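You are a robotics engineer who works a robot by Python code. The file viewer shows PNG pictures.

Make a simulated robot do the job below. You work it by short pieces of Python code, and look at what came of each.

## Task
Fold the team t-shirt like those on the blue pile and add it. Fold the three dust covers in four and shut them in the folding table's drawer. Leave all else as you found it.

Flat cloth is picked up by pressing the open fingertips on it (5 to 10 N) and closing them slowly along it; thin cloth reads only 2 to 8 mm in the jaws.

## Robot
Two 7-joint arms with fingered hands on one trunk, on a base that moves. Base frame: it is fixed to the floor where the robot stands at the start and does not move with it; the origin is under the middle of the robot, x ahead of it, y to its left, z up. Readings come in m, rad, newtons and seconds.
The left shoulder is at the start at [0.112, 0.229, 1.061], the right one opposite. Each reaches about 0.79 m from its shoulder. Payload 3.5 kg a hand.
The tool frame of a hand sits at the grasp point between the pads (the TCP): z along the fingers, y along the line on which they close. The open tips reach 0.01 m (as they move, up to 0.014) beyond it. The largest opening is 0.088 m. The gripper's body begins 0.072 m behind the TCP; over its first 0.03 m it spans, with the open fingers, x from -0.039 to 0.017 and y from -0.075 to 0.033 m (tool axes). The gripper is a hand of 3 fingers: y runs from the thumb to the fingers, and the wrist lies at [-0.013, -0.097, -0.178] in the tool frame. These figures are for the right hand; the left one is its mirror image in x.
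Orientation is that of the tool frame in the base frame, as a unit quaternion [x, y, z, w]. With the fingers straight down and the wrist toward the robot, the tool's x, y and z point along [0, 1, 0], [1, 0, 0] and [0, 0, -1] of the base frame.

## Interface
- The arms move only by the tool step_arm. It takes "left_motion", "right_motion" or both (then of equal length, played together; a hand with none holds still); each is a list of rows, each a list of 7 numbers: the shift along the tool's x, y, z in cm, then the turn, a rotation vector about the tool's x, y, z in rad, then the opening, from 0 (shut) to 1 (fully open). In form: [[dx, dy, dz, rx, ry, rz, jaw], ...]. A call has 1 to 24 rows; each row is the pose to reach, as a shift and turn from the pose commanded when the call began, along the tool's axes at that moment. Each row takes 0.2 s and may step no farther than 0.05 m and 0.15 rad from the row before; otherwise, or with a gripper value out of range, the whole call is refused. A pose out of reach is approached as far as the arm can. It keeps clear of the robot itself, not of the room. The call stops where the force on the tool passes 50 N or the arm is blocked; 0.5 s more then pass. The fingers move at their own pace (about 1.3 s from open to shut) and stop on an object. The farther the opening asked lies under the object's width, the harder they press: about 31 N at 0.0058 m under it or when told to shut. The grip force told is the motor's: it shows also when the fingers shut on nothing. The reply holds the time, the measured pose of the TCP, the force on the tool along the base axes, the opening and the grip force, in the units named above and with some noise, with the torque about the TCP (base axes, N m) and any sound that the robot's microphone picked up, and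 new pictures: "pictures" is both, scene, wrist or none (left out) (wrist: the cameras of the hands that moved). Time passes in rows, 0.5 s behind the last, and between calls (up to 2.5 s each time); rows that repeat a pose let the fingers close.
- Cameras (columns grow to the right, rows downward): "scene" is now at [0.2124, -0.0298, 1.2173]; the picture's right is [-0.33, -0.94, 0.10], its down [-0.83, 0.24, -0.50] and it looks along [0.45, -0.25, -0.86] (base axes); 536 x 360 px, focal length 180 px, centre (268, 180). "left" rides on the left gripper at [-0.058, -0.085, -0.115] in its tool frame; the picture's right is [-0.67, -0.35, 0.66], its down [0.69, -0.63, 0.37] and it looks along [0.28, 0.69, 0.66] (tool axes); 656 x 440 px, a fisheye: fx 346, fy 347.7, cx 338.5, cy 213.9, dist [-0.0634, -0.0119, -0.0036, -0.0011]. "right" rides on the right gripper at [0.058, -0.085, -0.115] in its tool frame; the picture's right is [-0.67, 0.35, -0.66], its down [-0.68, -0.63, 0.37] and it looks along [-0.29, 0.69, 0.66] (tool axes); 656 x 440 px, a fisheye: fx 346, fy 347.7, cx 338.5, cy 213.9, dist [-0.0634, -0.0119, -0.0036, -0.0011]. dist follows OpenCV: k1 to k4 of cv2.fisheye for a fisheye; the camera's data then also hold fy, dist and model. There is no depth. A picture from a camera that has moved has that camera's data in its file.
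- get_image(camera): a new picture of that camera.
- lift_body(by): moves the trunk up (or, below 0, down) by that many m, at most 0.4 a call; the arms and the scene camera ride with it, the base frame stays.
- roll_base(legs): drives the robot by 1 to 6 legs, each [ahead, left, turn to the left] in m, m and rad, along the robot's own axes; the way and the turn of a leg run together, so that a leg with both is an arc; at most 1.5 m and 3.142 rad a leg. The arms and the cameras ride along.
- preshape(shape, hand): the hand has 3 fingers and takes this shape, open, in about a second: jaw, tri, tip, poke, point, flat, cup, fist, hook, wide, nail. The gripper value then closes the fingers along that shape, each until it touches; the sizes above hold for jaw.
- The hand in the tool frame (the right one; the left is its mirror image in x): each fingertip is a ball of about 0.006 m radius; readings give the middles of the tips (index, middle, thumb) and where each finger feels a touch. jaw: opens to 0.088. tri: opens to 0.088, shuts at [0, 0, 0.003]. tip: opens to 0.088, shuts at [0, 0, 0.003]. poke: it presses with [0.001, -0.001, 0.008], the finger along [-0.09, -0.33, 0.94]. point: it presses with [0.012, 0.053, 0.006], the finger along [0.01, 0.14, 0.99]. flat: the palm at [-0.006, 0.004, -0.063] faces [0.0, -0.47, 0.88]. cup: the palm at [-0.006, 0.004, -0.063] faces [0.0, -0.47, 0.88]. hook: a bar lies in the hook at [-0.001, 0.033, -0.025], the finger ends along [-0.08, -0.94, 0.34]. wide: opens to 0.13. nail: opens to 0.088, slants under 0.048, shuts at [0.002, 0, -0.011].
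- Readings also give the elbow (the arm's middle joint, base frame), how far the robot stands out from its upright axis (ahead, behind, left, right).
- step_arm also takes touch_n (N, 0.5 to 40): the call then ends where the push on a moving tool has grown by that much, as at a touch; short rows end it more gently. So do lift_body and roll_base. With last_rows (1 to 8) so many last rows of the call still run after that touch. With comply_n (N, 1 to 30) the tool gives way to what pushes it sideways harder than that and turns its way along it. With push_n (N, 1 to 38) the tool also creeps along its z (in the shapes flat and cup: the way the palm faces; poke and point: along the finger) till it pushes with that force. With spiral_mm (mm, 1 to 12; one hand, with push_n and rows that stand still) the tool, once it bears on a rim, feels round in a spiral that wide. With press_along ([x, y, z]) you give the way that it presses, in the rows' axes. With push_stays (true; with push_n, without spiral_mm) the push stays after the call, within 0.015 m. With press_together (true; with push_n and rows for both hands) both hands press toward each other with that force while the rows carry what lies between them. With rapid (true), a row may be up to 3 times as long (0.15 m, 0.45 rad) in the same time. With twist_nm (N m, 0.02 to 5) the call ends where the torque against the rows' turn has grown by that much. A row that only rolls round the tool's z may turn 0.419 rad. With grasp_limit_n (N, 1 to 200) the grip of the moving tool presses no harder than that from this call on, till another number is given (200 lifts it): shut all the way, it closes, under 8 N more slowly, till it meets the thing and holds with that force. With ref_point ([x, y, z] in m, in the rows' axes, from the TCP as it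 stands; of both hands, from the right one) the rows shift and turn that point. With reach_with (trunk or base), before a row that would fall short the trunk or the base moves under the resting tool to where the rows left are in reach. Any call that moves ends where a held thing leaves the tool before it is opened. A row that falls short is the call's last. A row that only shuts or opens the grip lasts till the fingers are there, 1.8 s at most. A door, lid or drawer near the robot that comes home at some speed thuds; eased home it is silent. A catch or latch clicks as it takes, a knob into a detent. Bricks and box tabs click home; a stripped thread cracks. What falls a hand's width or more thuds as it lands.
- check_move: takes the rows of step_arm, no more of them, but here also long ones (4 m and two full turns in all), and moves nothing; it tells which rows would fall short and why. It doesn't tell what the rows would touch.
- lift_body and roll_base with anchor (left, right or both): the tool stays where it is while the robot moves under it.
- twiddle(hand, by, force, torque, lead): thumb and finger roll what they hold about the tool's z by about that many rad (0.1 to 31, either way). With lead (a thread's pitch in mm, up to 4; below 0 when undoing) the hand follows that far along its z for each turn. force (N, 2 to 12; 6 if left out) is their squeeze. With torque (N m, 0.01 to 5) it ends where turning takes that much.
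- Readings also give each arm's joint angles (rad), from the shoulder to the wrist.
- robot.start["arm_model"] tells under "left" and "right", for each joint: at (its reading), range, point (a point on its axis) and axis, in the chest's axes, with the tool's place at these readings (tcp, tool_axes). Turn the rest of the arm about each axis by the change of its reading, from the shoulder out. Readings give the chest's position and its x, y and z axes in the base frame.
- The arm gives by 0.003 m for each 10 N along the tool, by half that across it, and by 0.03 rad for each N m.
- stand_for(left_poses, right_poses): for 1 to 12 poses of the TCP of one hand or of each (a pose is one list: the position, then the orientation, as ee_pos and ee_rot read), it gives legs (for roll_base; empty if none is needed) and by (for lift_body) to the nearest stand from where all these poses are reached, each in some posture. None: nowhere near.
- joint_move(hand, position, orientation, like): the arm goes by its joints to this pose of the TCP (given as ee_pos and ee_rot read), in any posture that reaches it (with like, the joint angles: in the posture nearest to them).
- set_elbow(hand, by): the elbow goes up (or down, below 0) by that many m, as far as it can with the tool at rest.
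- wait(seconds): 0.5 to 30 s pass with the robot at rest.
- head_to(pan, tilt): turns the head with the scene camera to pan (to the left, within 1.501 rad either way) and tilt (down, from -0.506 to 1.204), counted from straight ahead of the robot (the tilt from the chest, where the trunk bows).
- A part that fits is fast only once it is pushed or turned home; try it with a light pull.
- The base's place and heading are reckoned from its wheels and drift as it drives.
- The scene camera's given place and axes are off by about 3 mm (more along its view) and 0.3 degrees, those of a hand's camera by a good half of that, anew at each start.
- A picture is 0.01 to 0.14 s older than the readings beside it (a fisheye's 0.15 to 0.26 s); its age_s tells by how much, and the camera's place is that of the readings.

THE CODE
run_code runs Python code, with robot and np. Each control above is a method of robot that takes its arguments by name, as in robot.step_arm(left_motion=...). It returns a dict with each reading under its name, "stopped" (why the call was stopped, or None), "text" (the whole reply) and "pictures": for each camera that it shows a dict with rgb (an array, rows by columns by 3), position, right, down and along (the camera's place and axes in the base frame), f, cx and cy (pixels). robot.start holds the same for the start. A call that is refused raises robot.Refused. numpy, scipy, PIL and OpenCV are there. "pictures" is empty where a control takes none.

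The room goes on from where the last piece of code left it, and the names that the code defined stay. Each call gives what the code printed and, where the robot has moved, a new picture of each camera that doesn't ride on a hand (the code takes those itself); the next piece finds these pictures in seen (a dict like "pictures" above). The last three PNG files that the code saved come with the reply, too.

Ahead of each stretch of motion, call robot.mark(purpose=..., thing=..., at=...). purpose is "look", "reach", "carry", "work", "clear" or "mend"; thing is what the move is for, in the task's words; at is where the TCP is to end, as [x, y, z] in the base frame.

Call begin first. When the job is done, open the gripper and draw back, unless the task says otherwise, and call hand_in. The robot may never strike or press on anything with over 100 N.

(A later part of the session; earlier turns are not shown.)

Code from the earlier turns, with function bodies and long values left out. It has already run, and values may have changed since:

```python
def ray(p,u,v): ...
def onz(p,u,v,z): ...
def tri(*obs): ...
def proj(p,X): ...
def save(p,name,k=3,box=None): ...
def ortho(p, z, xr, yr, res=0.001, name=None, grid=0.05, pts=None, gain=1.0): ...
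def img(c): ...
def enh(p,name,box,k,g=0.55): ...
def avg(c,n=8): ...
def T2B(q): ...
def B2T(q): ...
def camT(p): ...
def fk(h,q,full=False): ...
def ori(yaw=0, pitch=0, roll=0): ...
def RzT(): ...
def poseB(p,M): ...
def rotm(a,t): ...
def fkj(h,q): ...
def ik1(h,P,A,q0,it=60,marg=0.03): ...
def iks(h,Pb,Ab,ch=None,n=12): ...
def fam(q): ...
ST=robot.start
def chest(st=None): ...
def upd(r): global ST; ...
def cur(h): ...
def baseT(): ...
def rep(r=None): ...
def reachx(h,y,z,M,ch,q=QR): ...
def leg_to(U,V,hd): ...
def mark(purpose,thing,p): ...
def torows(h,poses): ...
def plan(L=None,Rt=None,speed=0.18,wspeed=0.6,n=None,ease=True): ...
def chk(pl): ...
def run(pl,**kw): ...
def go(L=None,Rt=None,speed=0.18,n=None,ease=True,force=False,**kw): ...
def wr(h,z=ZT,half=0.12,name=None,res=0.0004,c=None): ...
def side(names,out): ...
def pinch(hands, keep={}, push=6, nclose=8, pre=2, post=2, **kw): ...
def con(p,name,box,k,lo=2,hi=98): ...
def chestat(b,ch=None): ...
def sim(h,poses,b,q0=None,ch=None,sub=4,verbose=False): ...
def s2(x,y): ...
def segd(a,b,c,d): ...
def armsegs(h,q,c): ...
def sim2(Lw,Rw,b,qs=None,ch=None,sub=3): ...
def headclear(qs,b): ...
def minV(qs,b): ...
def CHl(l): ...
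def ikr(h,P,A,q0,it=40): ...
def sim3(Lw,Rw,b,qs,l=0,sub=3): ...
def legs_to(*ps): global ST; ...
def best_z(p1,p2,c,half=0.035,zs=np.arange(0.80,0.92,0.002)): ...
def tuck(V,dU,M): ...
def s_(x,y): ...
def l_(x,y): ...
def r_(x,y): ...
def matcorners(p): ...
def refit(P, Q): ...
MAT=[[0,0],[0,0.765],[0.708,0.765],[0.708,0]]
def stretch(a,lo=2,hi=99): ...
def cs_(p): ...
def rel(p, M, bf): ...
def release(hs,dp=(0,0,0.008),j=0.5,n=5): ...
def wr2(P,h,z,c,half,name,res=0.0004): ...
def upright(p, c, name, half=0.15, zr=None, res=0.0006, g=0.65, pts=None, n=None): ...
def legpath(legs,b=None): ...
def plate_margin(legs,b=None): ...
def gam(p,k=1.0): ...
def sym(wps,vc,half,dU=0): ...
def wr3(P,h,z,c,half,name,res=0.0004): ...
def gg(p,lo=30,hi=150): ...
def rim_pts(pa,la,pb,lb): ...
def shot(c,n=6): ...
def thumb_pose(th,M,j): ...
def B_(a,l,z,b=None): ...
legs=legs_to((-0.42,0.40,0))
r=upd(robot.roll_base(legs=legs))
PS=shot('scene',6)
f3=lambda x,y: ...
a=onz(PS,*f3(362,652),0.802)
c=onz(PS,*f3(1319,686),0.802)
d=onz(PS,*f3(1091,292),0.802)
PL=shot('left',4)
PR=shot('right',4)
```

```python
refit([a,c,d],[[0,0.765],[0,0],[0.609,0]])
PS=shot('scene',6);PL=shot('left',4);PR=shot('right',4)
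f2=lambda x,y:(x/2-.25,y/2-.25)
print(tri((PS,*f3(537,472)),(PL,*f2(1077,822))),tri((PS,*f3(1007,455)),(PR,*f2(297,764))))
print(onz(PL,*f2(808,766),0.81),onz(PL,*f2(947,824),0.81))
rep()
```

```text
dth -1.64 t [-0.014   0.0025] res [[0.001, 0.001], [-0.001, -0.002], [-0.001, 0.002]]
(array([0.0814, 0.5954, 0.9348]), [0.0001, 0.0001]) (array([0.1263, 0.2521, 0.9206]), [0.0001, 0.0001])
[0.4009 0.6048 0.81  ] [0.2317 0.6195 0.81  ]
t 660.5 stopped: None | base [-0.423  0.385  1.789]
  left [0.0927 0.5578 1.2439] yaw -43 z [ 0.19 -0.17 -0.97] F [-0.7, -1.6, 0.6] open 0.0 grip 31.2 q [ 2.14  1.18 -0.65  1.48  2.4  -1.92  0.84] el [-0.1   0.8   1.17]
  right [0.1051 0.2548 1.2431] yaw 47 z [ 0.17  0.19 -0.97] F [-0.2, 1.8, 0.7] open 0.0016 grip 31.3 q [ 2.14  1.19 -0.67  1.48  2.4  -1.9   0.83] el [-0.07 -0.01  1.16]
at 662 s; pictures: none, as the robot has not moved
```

```python
q0={h:np.array(ST[h+'_joint angles']) for h in('left','right')}
Lw,Rw=sym([(0.085,1.18,45,8),(0.088,1.125,45,3),(0.195,1.0,42,3),(0.30,0.915,36,10),(0.372,0.882,30,18)],0.38,0.150)
Lw=[(np.array(p)+[0.004,0,-0.003],M,0) for p,M in Lw];Rw=[(np.array(p)+[-0.004,0,0.003],M,0) for p,M in Rw]
print(sim3([cur('left')]+Lw,[cur('right')]+Rw,baseT(),q0,-0.022)[0])
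mark('work','grey dust cover',Rw[-1][0])
r=go(Lw,Rw,speed=0.13);rep(r)
PS=shot('scene',6);PL=shot('left',4);PR=shot('right',4)
ortho(gg(PS,10,220),0.803,(-0.02,0.5),(0.1,0.7),res=0.0007,name='s.png')
save(gg(PR,5,200),'r.png',1.5);save(gg(PL,5,200),'l.png',1.5)
```

```text
{'err': 0.0, 'clear': 0.24, 'el': 0.98, 'head': 0.18, 'minV': -0.11}
t 667.5 stopped: None | base [-0.423  0.385  1.789]
  left [0.377  0.5278 0.8815] yaw -30 z [ 0.27 -0.15 -0.95] F [-1.0, -1.2, -0.1] open 0.0 grip 31.2 q [ 1.57  0.6  -0.67  0.85  1.45 -0.99  0.1 ] el [-0.02  0.7   0.97]
  right [0.3672 0.2263 0.8841] yaw 30 z [ 0.27  0.15 -0.95] F [0.9, 0.6, -0.1] open 0.0015 grip 31.3 q [ 1.46  0.82 -0.69  1.08  1.48 -1.    0.22] el [-0.02  0.04  0.97]
  >> left joints allow a turn about the tool's z of: [0.349, -1.396]
  >> right joints allow a turn about the tool's z of: [1.745, -0.524]
at 668 s; pictures: scene, s.png, r.png, l.png
```

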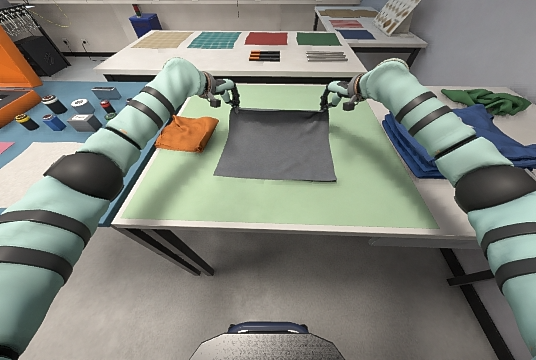

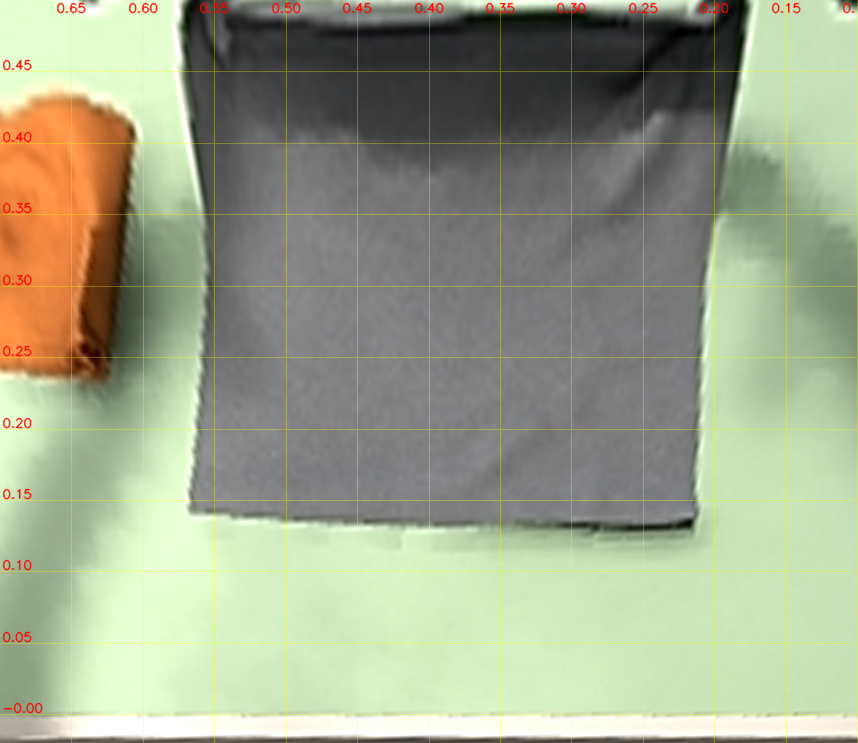

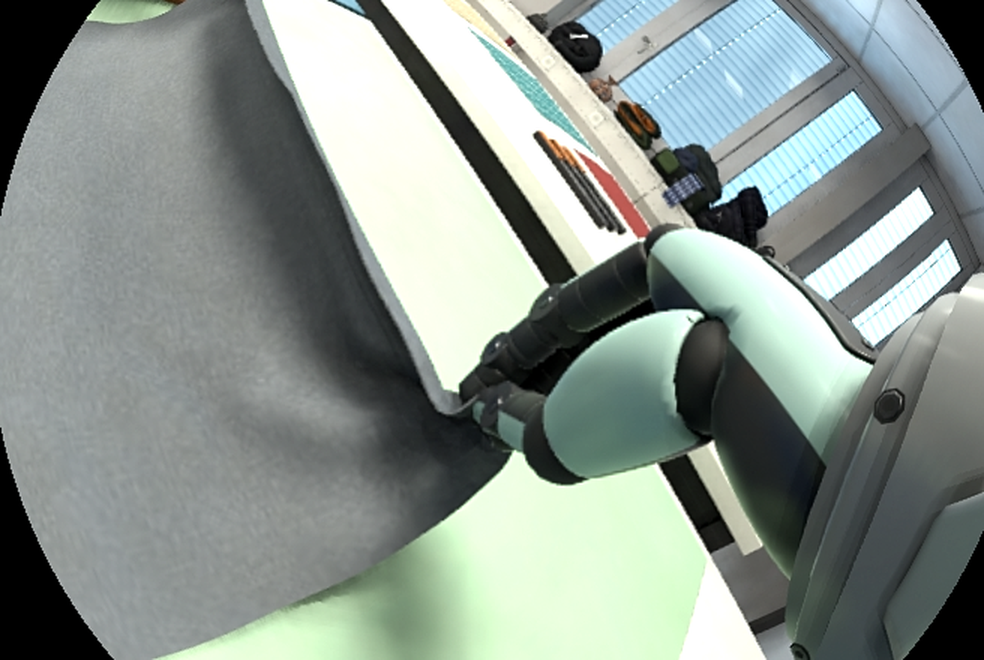

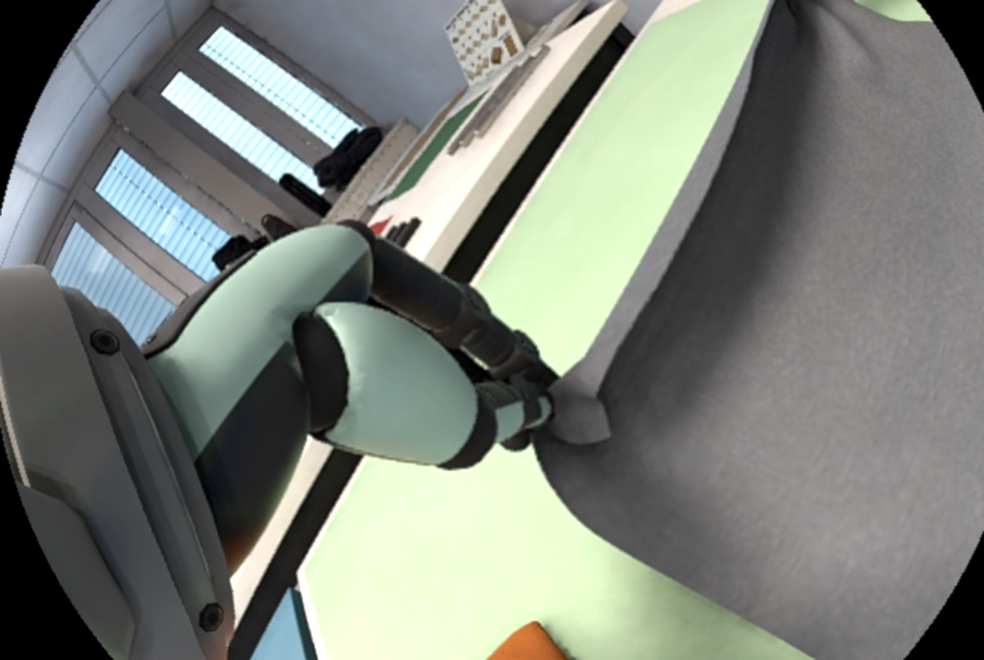

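```python
TL=np.array([0.166,0.539,0.826]);TR=np.array([0.148,0.239,0.826])
def fb(du,z,yw,pt,s): 
    return (np.array([TL[0]+du,TL[1]-s,z]),ori(-yw-2,pt),0),(np.array([TR[0]+du,TR[1]-s,z]),ori(yw-2,pt),0)
W=[fb(0.16,0.925,33,16,0.009),fb(0.075,0.905,38,14,0.004),fb(0.02,0.858,40,14,0.001),fb(0.002,0.828,40,16,0)]
Lw=[w[0] for w in W];Rw=[w[1] for w in W]
mark('work','grey dust cover',TR)
r=go(Lw,Rw,speed=0.11);rep(r)
PS=shot('scene',6);PL=shot('left',4);PR=shot('right',4)
ortho(gg(PS,10,220),0.806,(0.05,0.4),(0.15,0.65),res=0.0005,name='s.png')
wr3(gg(PL,10,200),'left',0.806,(0.17,0.53),0.07,'l.png',res=0.00025);wr3(gg(PR,10,200),'right',0.806,(0.16,0.25),0.07,'r.png',res=0.00025)
```

```text
t 671.7 stopped: None | base [-0.423  0.385  1.789]
  left [0.1703 0.5369 0.8286] yaw -42 z [ 0.2  -0.19 -0.96] F [-0.3, 0.0, 0.1] open 0.0 grip 30.2 q [ 1.04  1.02 -0.6   1.92  1.39 -1.06  0.49] el [-0.13  0.84  0.91]
  right [0.1531 0.2414 0.8278] yaw 38 z [ 0.21  0.18 -0.96] F [-0.2, 1.1, -0.5] open 0.0015 grip 31.1 q [ 0.98  1.22 -0.63  2.09  1.25 -0.99  0.75] el [-0.13 -0.09  0.94]
  >> left joints allow a turn about the tool's z of: [4.363, -1.571]
  >> right joints allow a turn about the tool's z of: [1.396, -4.712]
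at 672 s; pictures: scene, s.png, l.png, r.png
```

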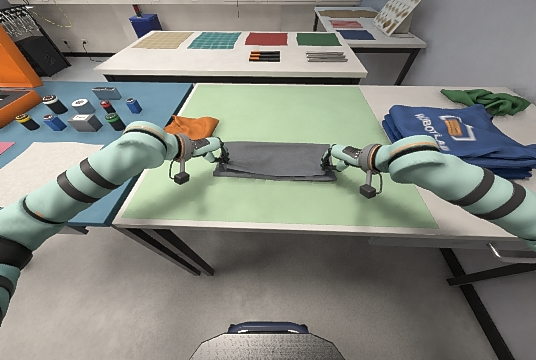

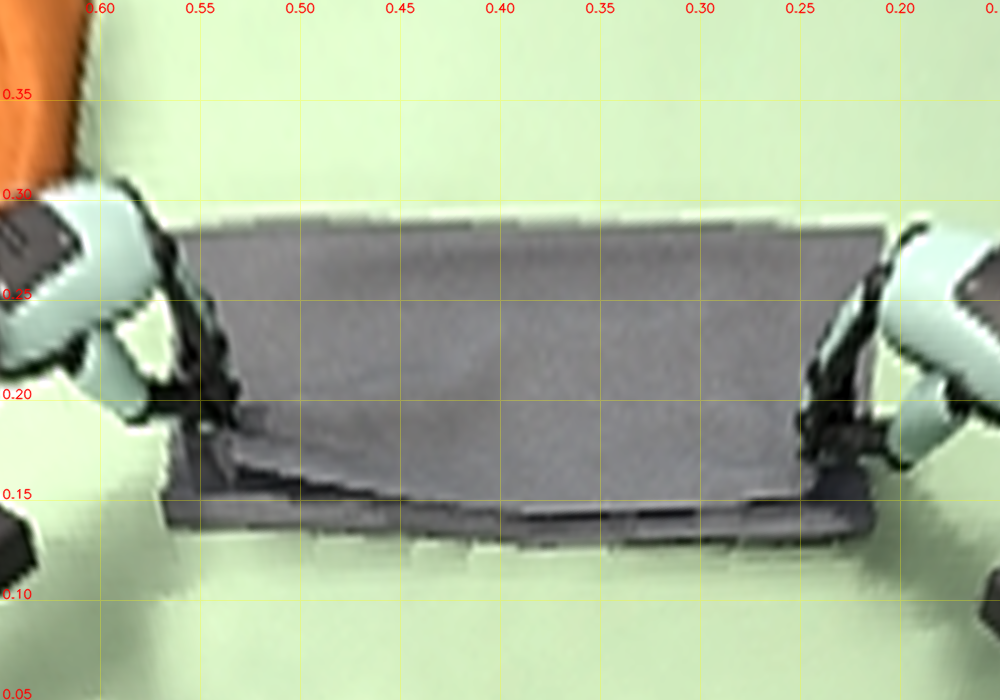

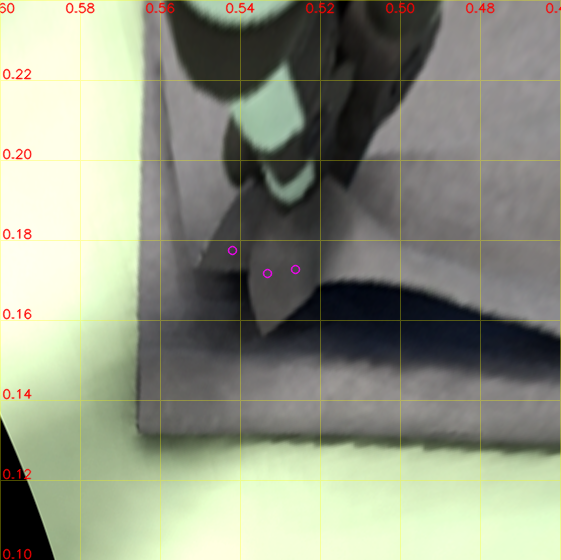

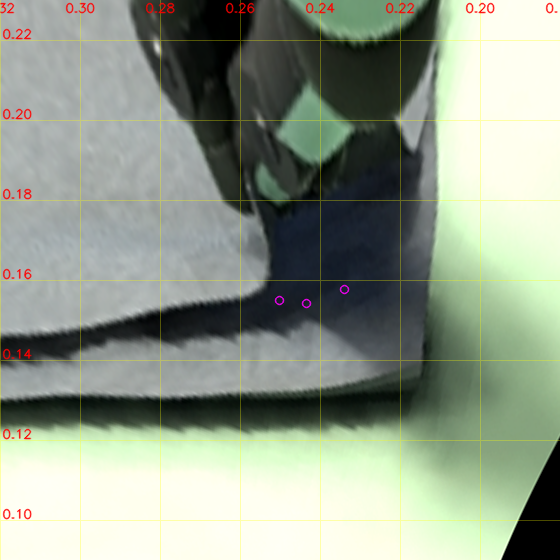

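```python
PL=shot('left',8);PR=shot('right',8);PS=shot('scene',12)
save(gg(PL,10,200),'l.png',3,(250,60,656,440));save(gg(PR,10,200),'r.png',3,(0,60,420,440));save(gg(PS,10,200),'s.png',9,(195,130,360,195))
```

```text
at 672 s; pictures: l.png, r.png, s.png
```

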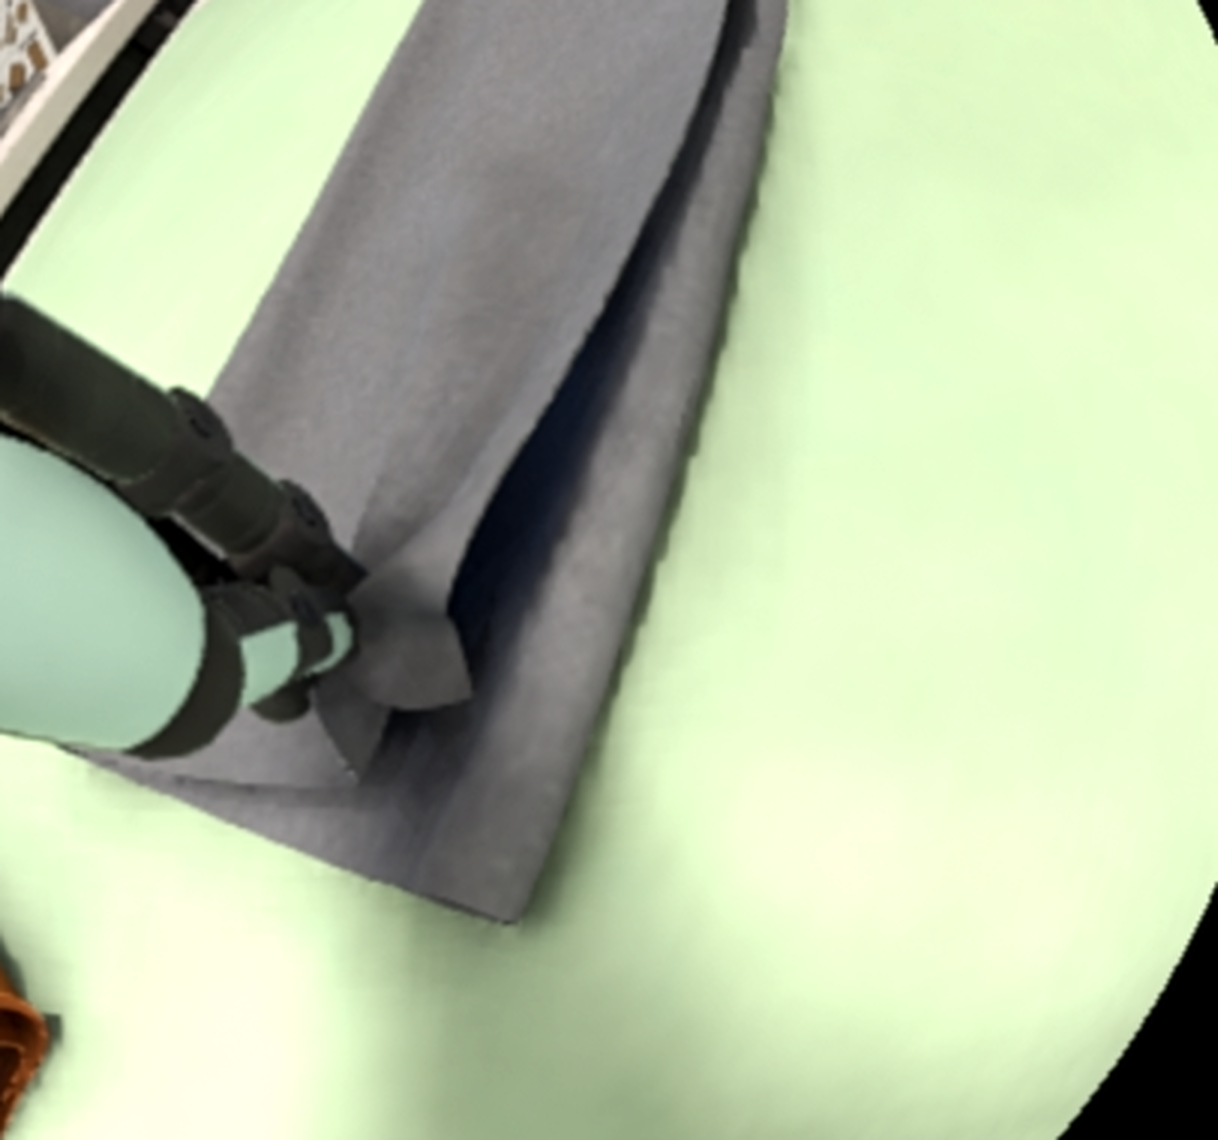

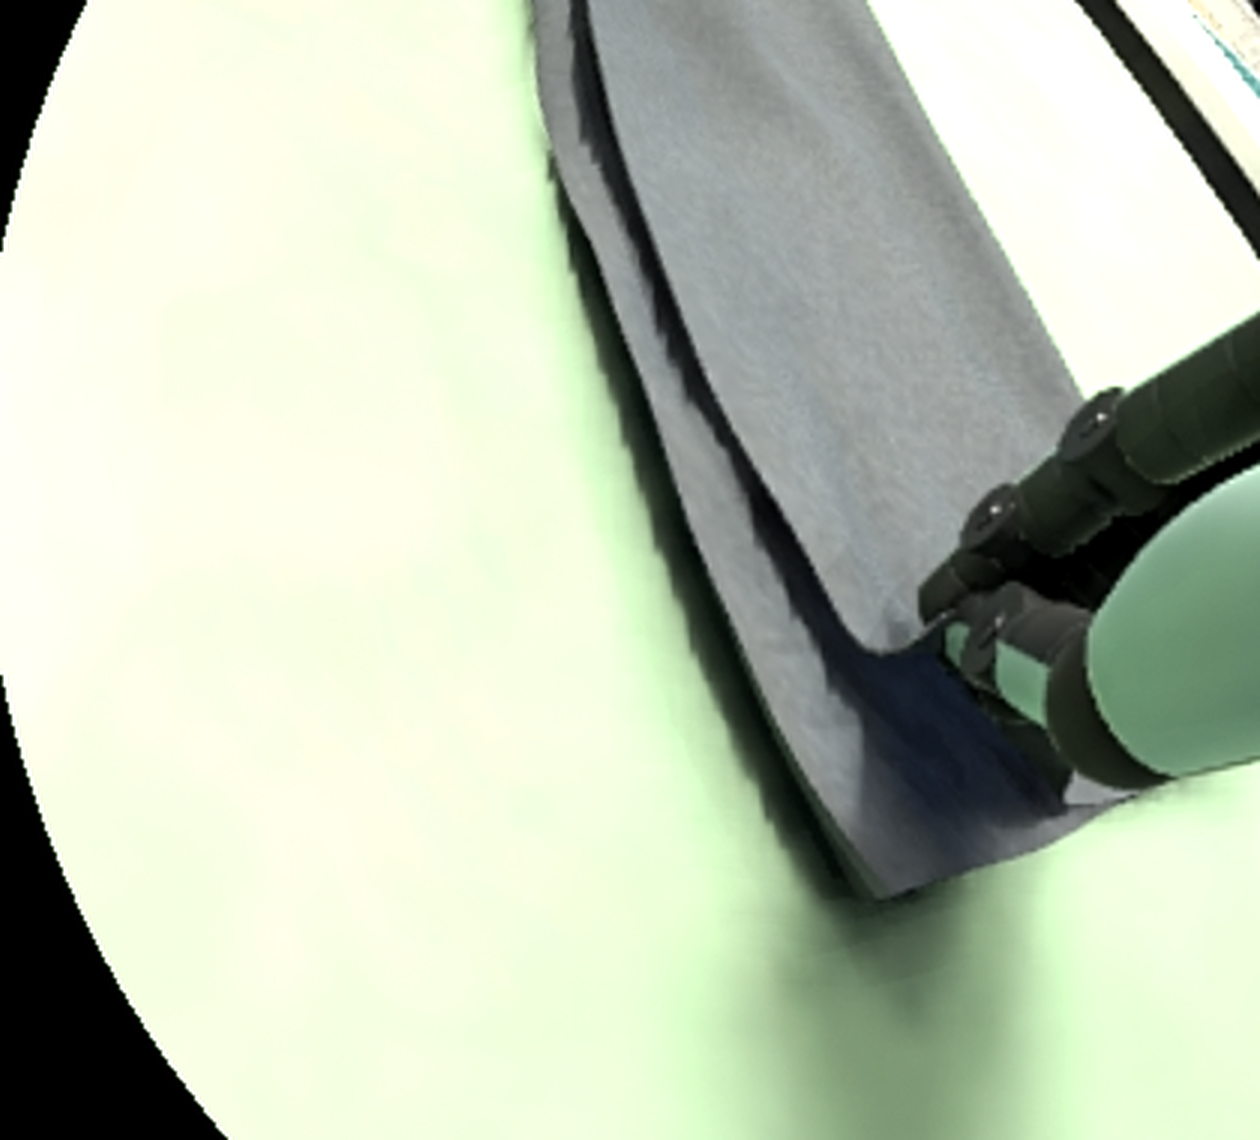

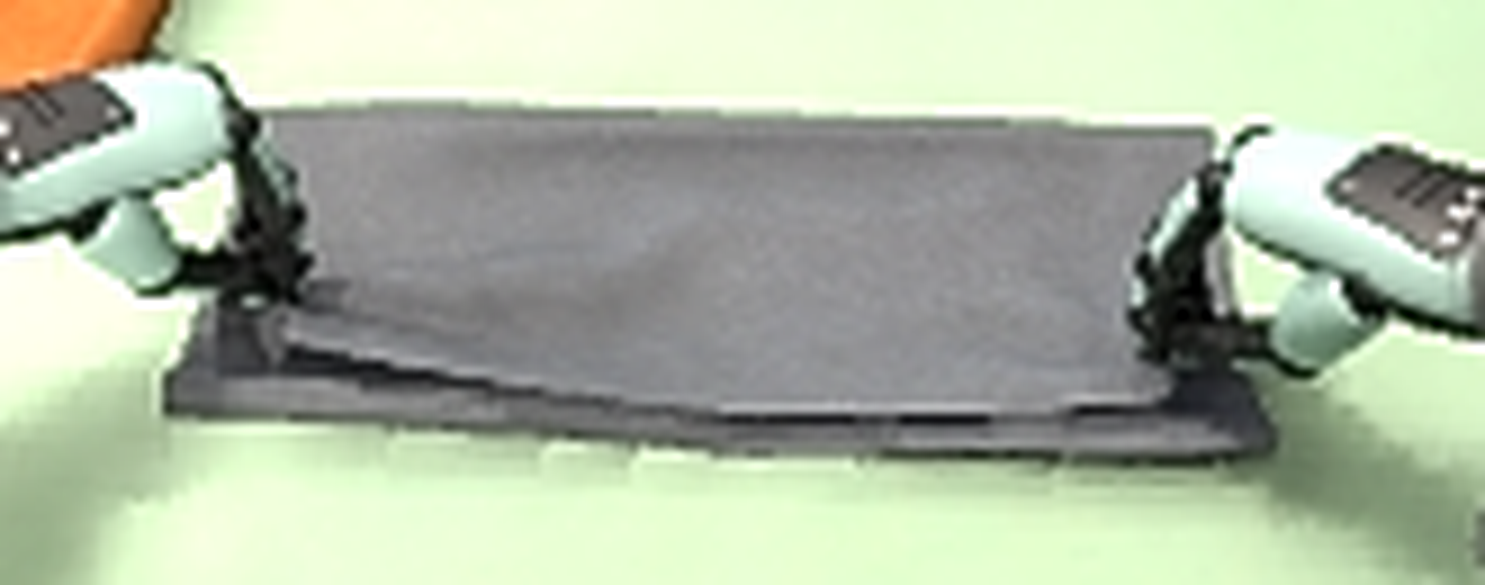

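```python
q0={h:np.array(ST[h+'_joint angles']) for h in('left','right')}
Lw,Rw=sym([(0.185,0.91,41,12),(0.17,1.04,43,6),(0.125,1.15,45,3),(0.03,1.16,45,0)],0.388,0.150)
Lw=[(np.array(p)+[0.005,0,0],M,0) for p,M in Lw];Rw=[(np.array(p)+[-0.005,0,0.003],M,0) for p,M in Rw]
print(sim3([cur('left')]+Lw,[cur('right')]+Rw,baseT(),q0,-0.022)[0])
mark('mend','grey dust cover',Rw[-1][0])
r=go(Lw,Rw,speed=0.14);rep(r)
PS=shot('scene',6);PL=shot('left',4);PR=shot('right',4)
save(gg(PS,5,200),'s.png',3);save(gg(PR,5,200),'r.png',2);save(gg(PL,5,200),'l.png',2)
```

```text
{'err': 0.0, 'clear': 0.236, 'el': 0.93, 'head': 0.14, 'minV': -0.15}
t 675.6 stopped: None | base [-0.423  0.385  1.789]
  left [0.034  0.5419 1.1589] yaw -45 z [ 0.01 -0.01 -1.  ] F [0.0, -3.0, -0.1] open 0.0 grip 31.1 q [ 2.12  1.28 -0.79  1.79  2.56 -1.94  1.01] el [-0.12  0.82  1.16]
  right [0.0219 0.2393 1.1633] yaw 45 z [ 0.01  0.   -1.  ] F [0.0, 1.6, -0.1] open 0.0015 grip 31.4 q [ 2.15  1.4  -0.81  1.87  2.62 -1.95  1.08] el [-0.12 -0.05  1.16]
  >> left joints allow a turn about the tool's z of: [0.524, -1.571]
  >> right joints allow a turn about the tool's z of: [1.396, -0.524]
at 678 s; pictures: scene, s.png, r.png, l.png
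```

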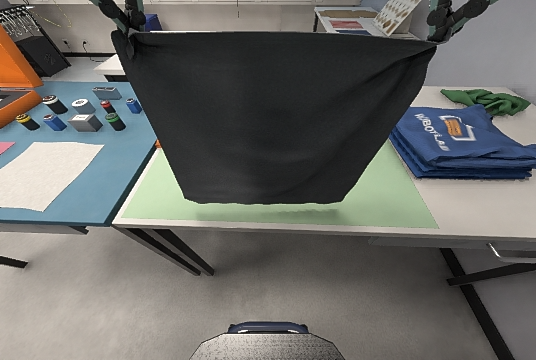

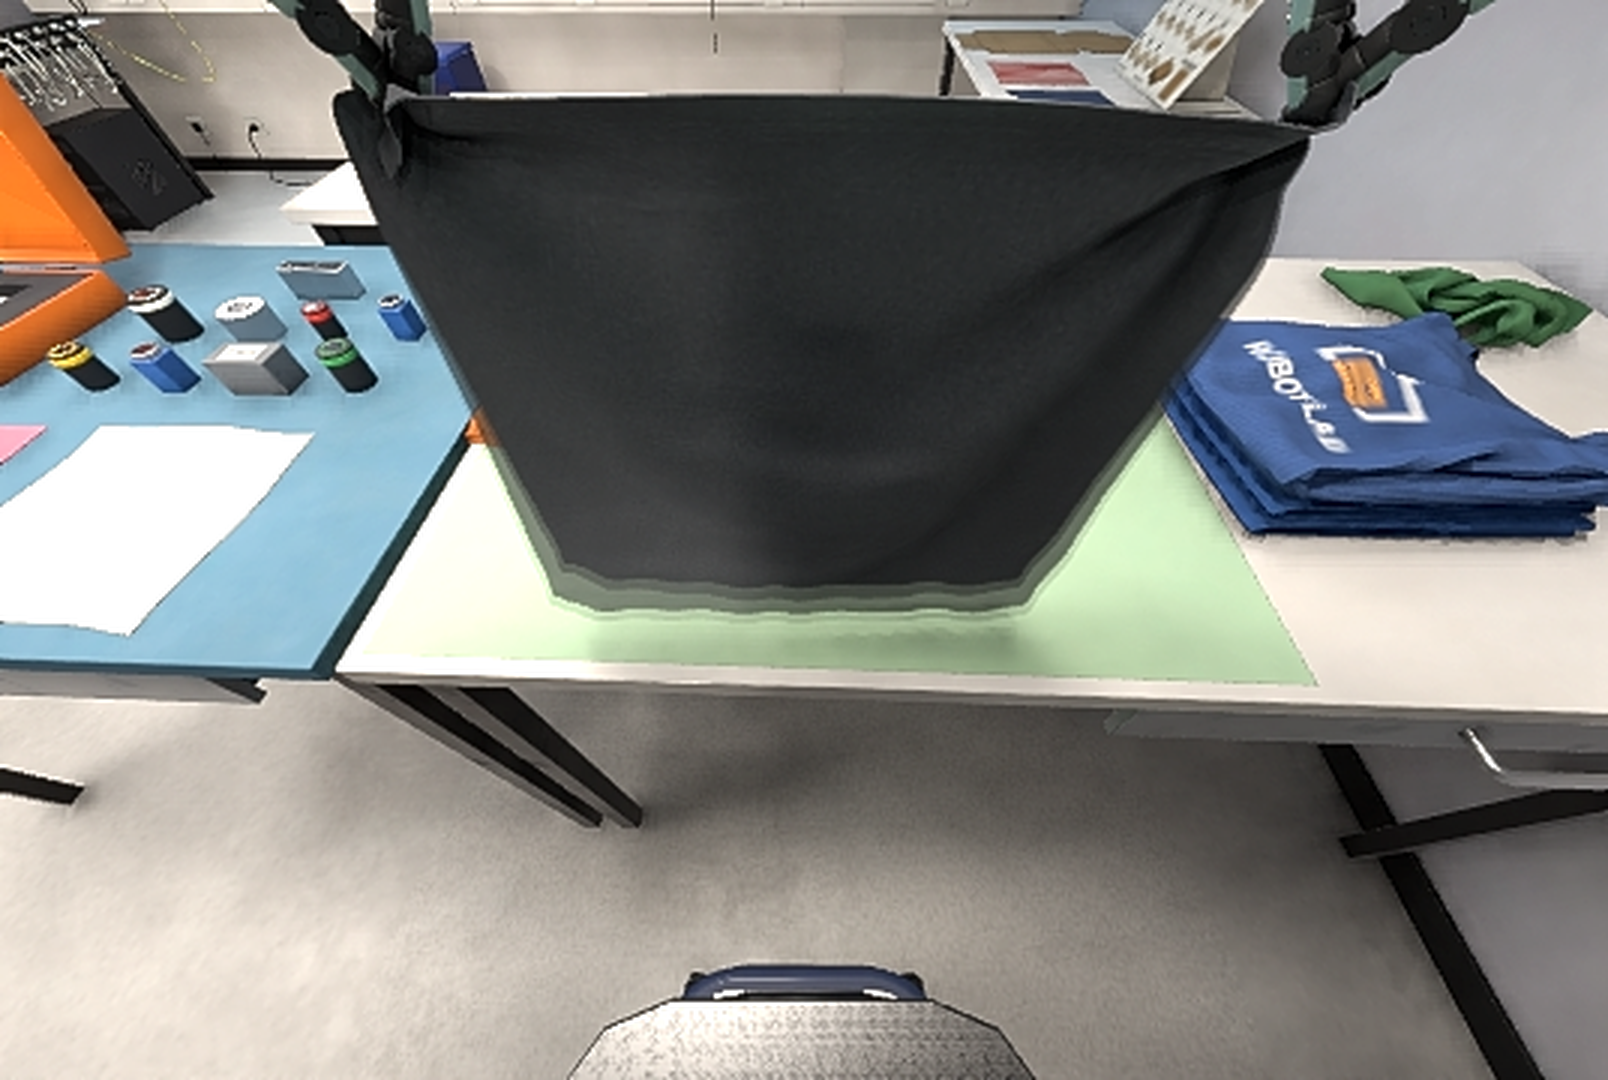

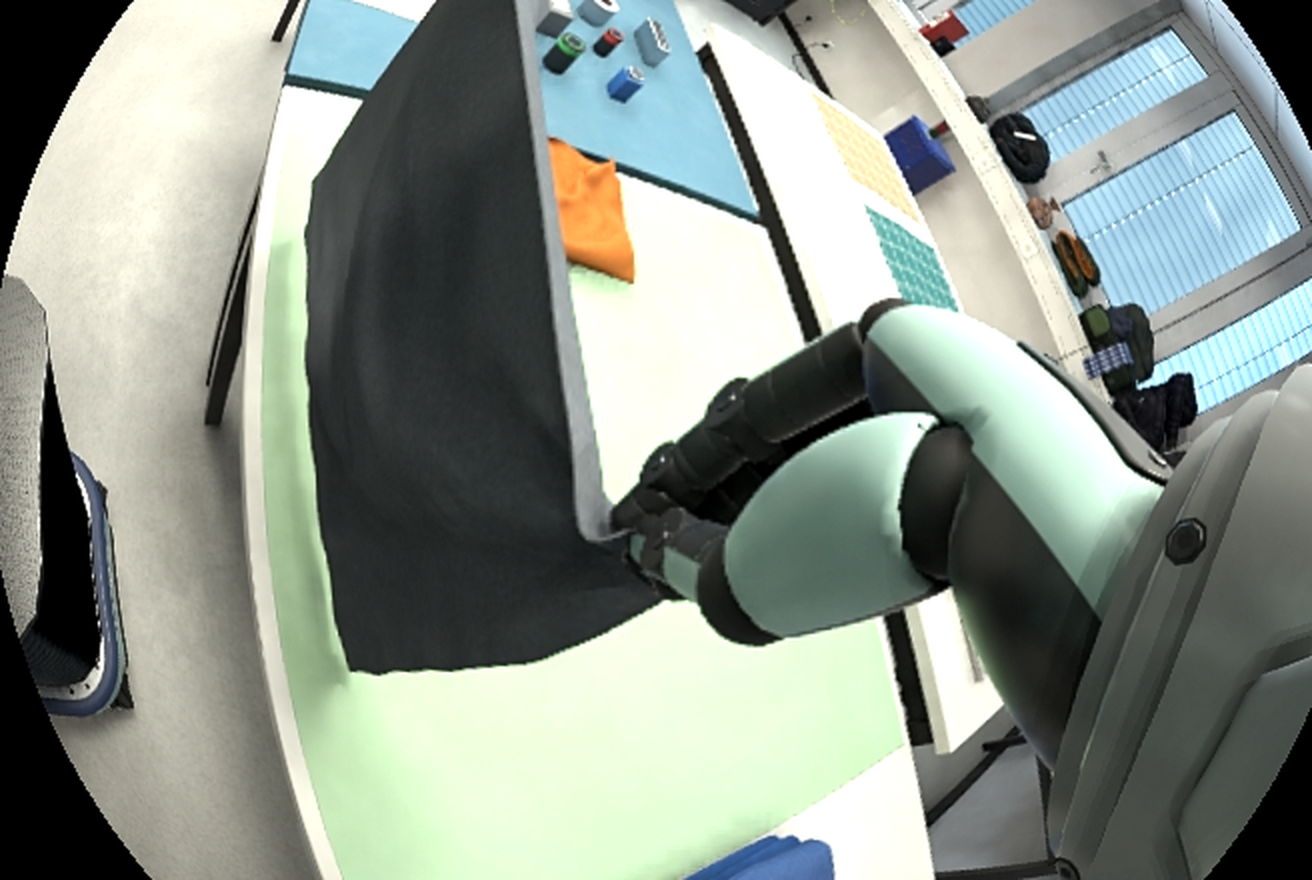

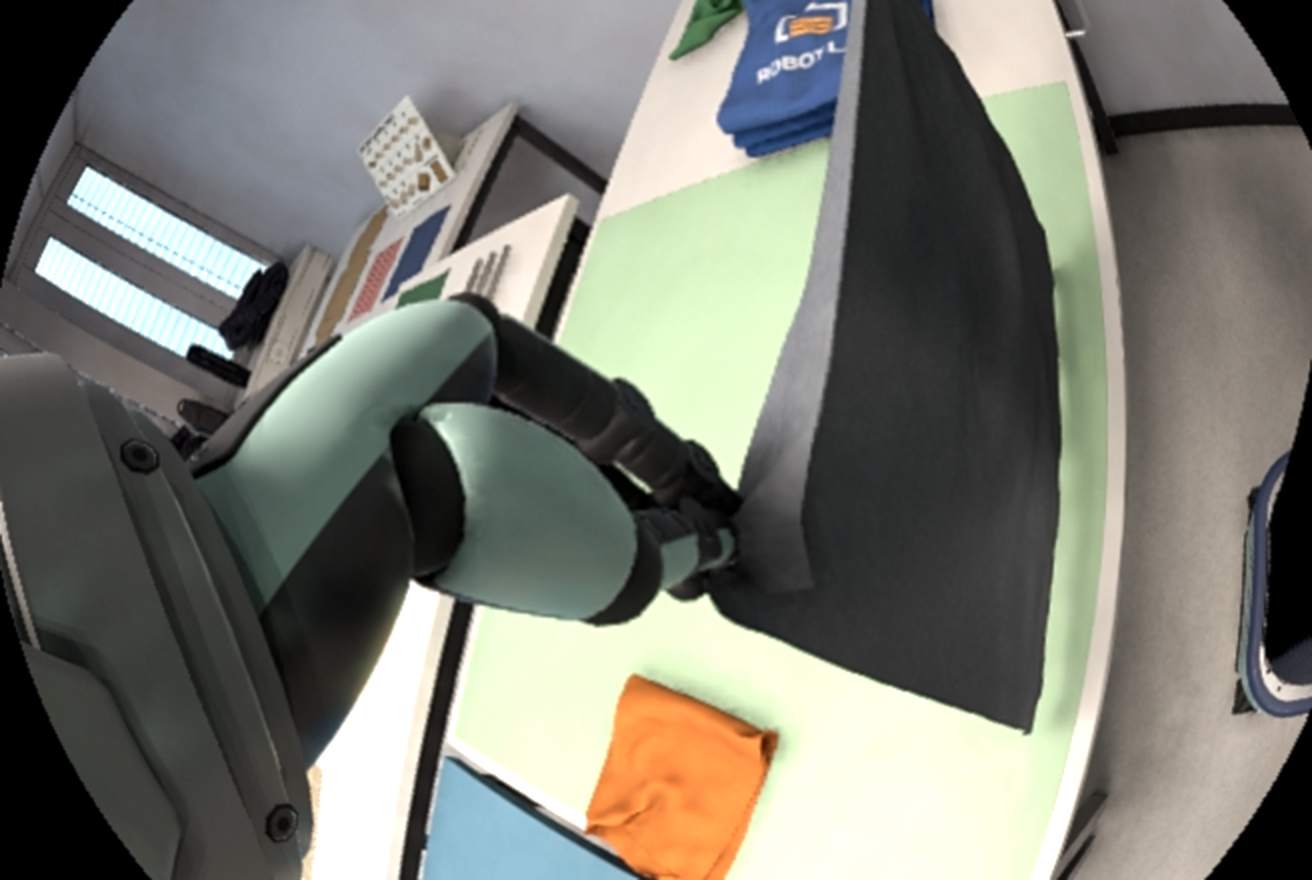

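```python
PS=shot('scene',6);PL=shot('left',4);PR=shot('right',4)
save(gg(PS,5,200),'s.png',6,(150,150,390,240))
print(tri((PL,*f2(1031,732)),(PR,*f2(313,181))),tri((PL,*f2(1045,232)),(PR,*f2(350,670))))
print(tri((PS,*f3(556,596)),(PL,*f2(1031,732))),tri((PS,*f3(1028,604)),(PR,*f2(350,670))))
save(gg(PR,5,200),'r.png',2);save(gg(PL,5,200),'l.png',2)
```

```text
(array([0.0151, 0.5817, 0.881 ]), [0.002, 0.002]) (array([0.033 , 0.2352, 0.8597]), [0.0012, 0.0012])
(array([0.014 , 0.5817, 0.8777]), [0.0004, 0.0004]) (array([0.0346, 0.2348, 0.8551]), [0.0009, 0.0009])
at 678 s; pictures: s.png, r.png, l.png
```

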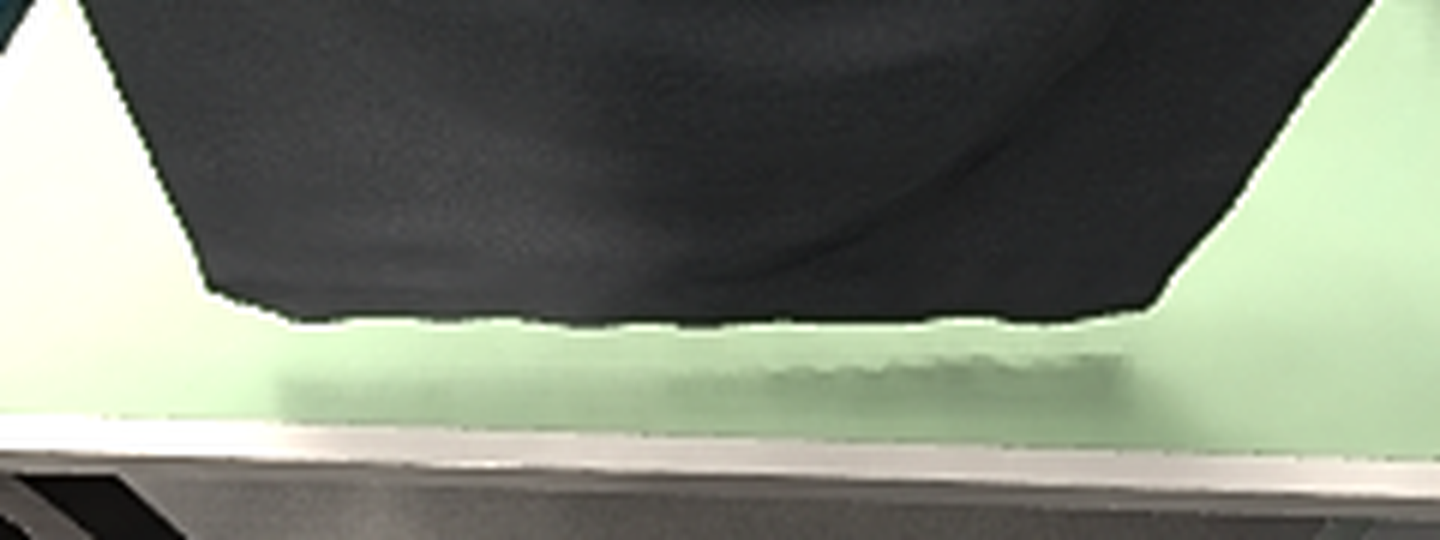

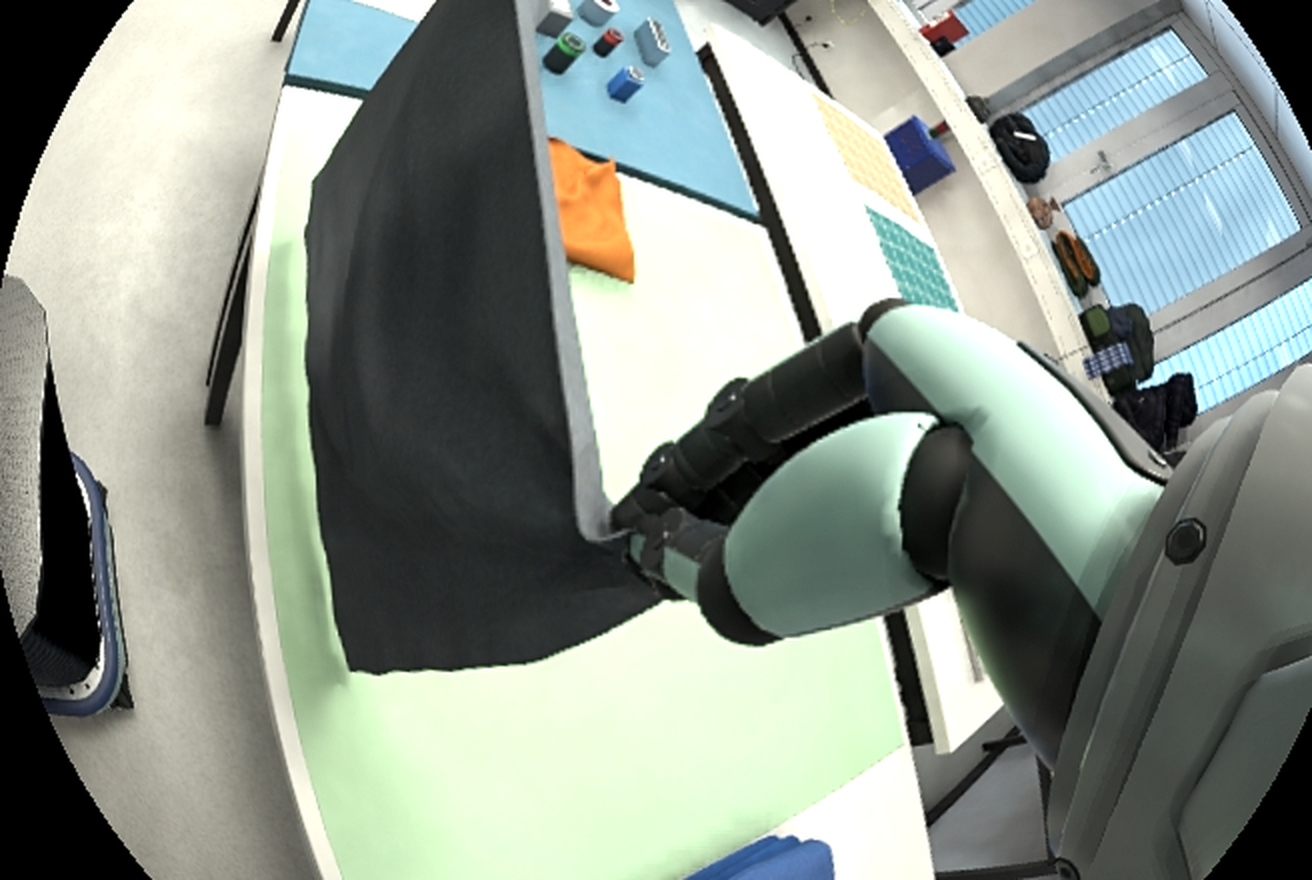

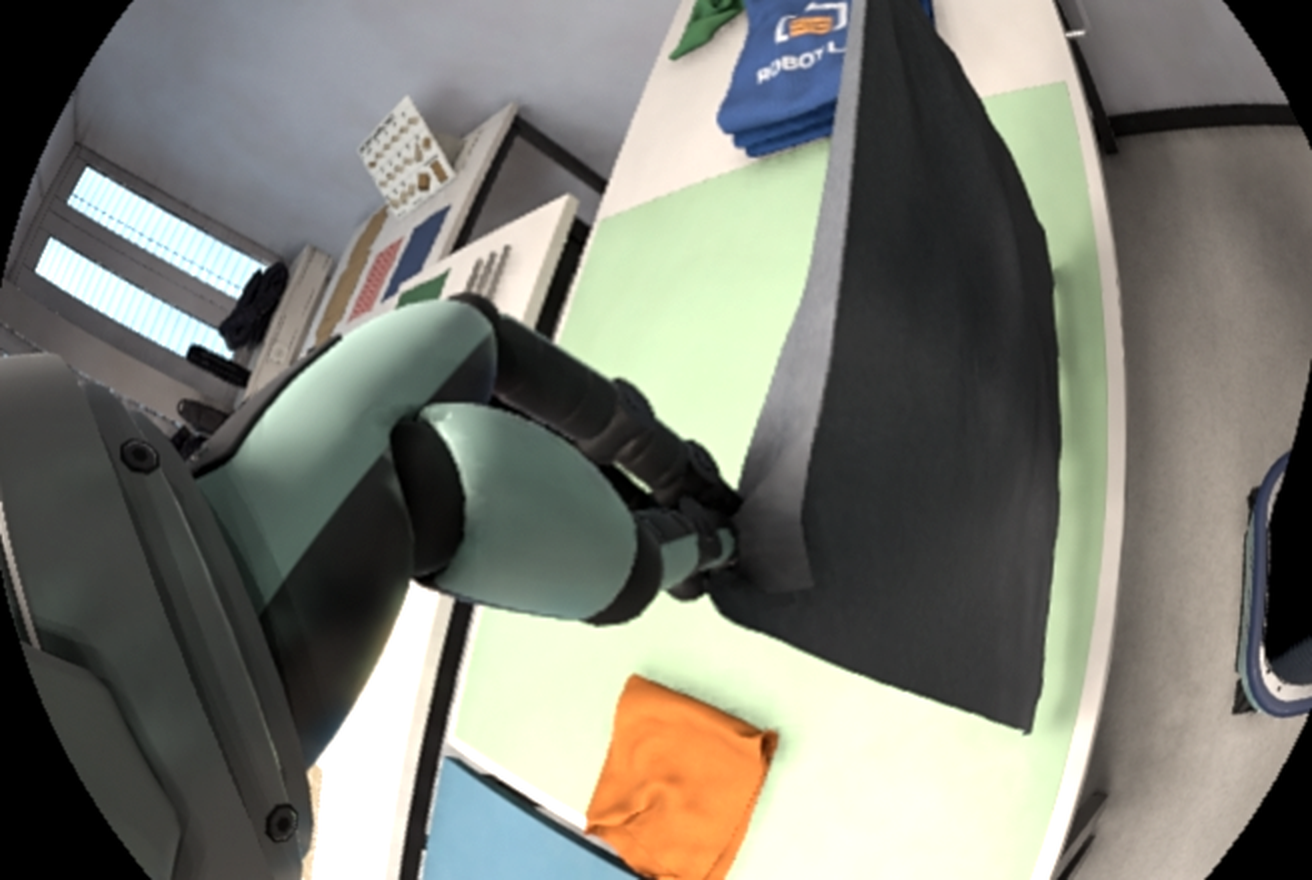

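```python
for x,y in[(210,290),(295,320),(590,326),(860,322),(1050,323),(1155,305)]:
    o,d=ray(PS,150+x/6-.42,150+y/6-.42)
    print((x,y),[ (o+d*(z-o[2])/d[2]).round(3).tolist() for z in (0.88,0.855,0.835,0.82)])
print(PS['position'],PL['position'],PR['position'])
PR=shot('right',10);PL=shot('left',10)
save(gg(PR,0,90),'r.png',6,(130,200,350,360));save(gg(PL,0,90),'l.png',6,(380,230,580,400))
```

```text
(210, 290) [[0.014, 0.581, 0.88], [0.029, 0.596, 0.855], [0.041, 0.607, 0.835], [0.05, 0.615, 0.82]]
(295, 320) [[0.003, 0.548, 0.88], [0.017, 0.559, 0.855], [0.029, 0.569, 0.835], [0.037, 0.576, 0.82]]
(590, 326) [[0.004, 0.444, 0.88], [0.019, 0.448, 0.855], [0.03, 0.451, 0.835], [0.039, 0.453, 0.82]]
(860, 322) [[0.009, 0.35, 0.88], [0.024, 0.347, 0.855], [0.036, 0.344, 0.835], [0.045, 0.342, 0.82]]
(1050, 323) [[0.011, 0.284, 0.88], [0.026, 0.276, 0.855], [0.038, 0.269, 0.835], [0.047, 0.264, 0.82]]
(1155, 305) [[0.02, 0.246, 0.88], [0.035, 0.235, 0.855], [0.048, 0.225, 0.835], [0.057, 0.219, 0.82]]
[-0.1845  0.3957  1.2076] [-0.0683  0.5614  1.2735] [-0.0793  0.2209  1.2772]
at 678 s; pictures: r.png, l.png
```

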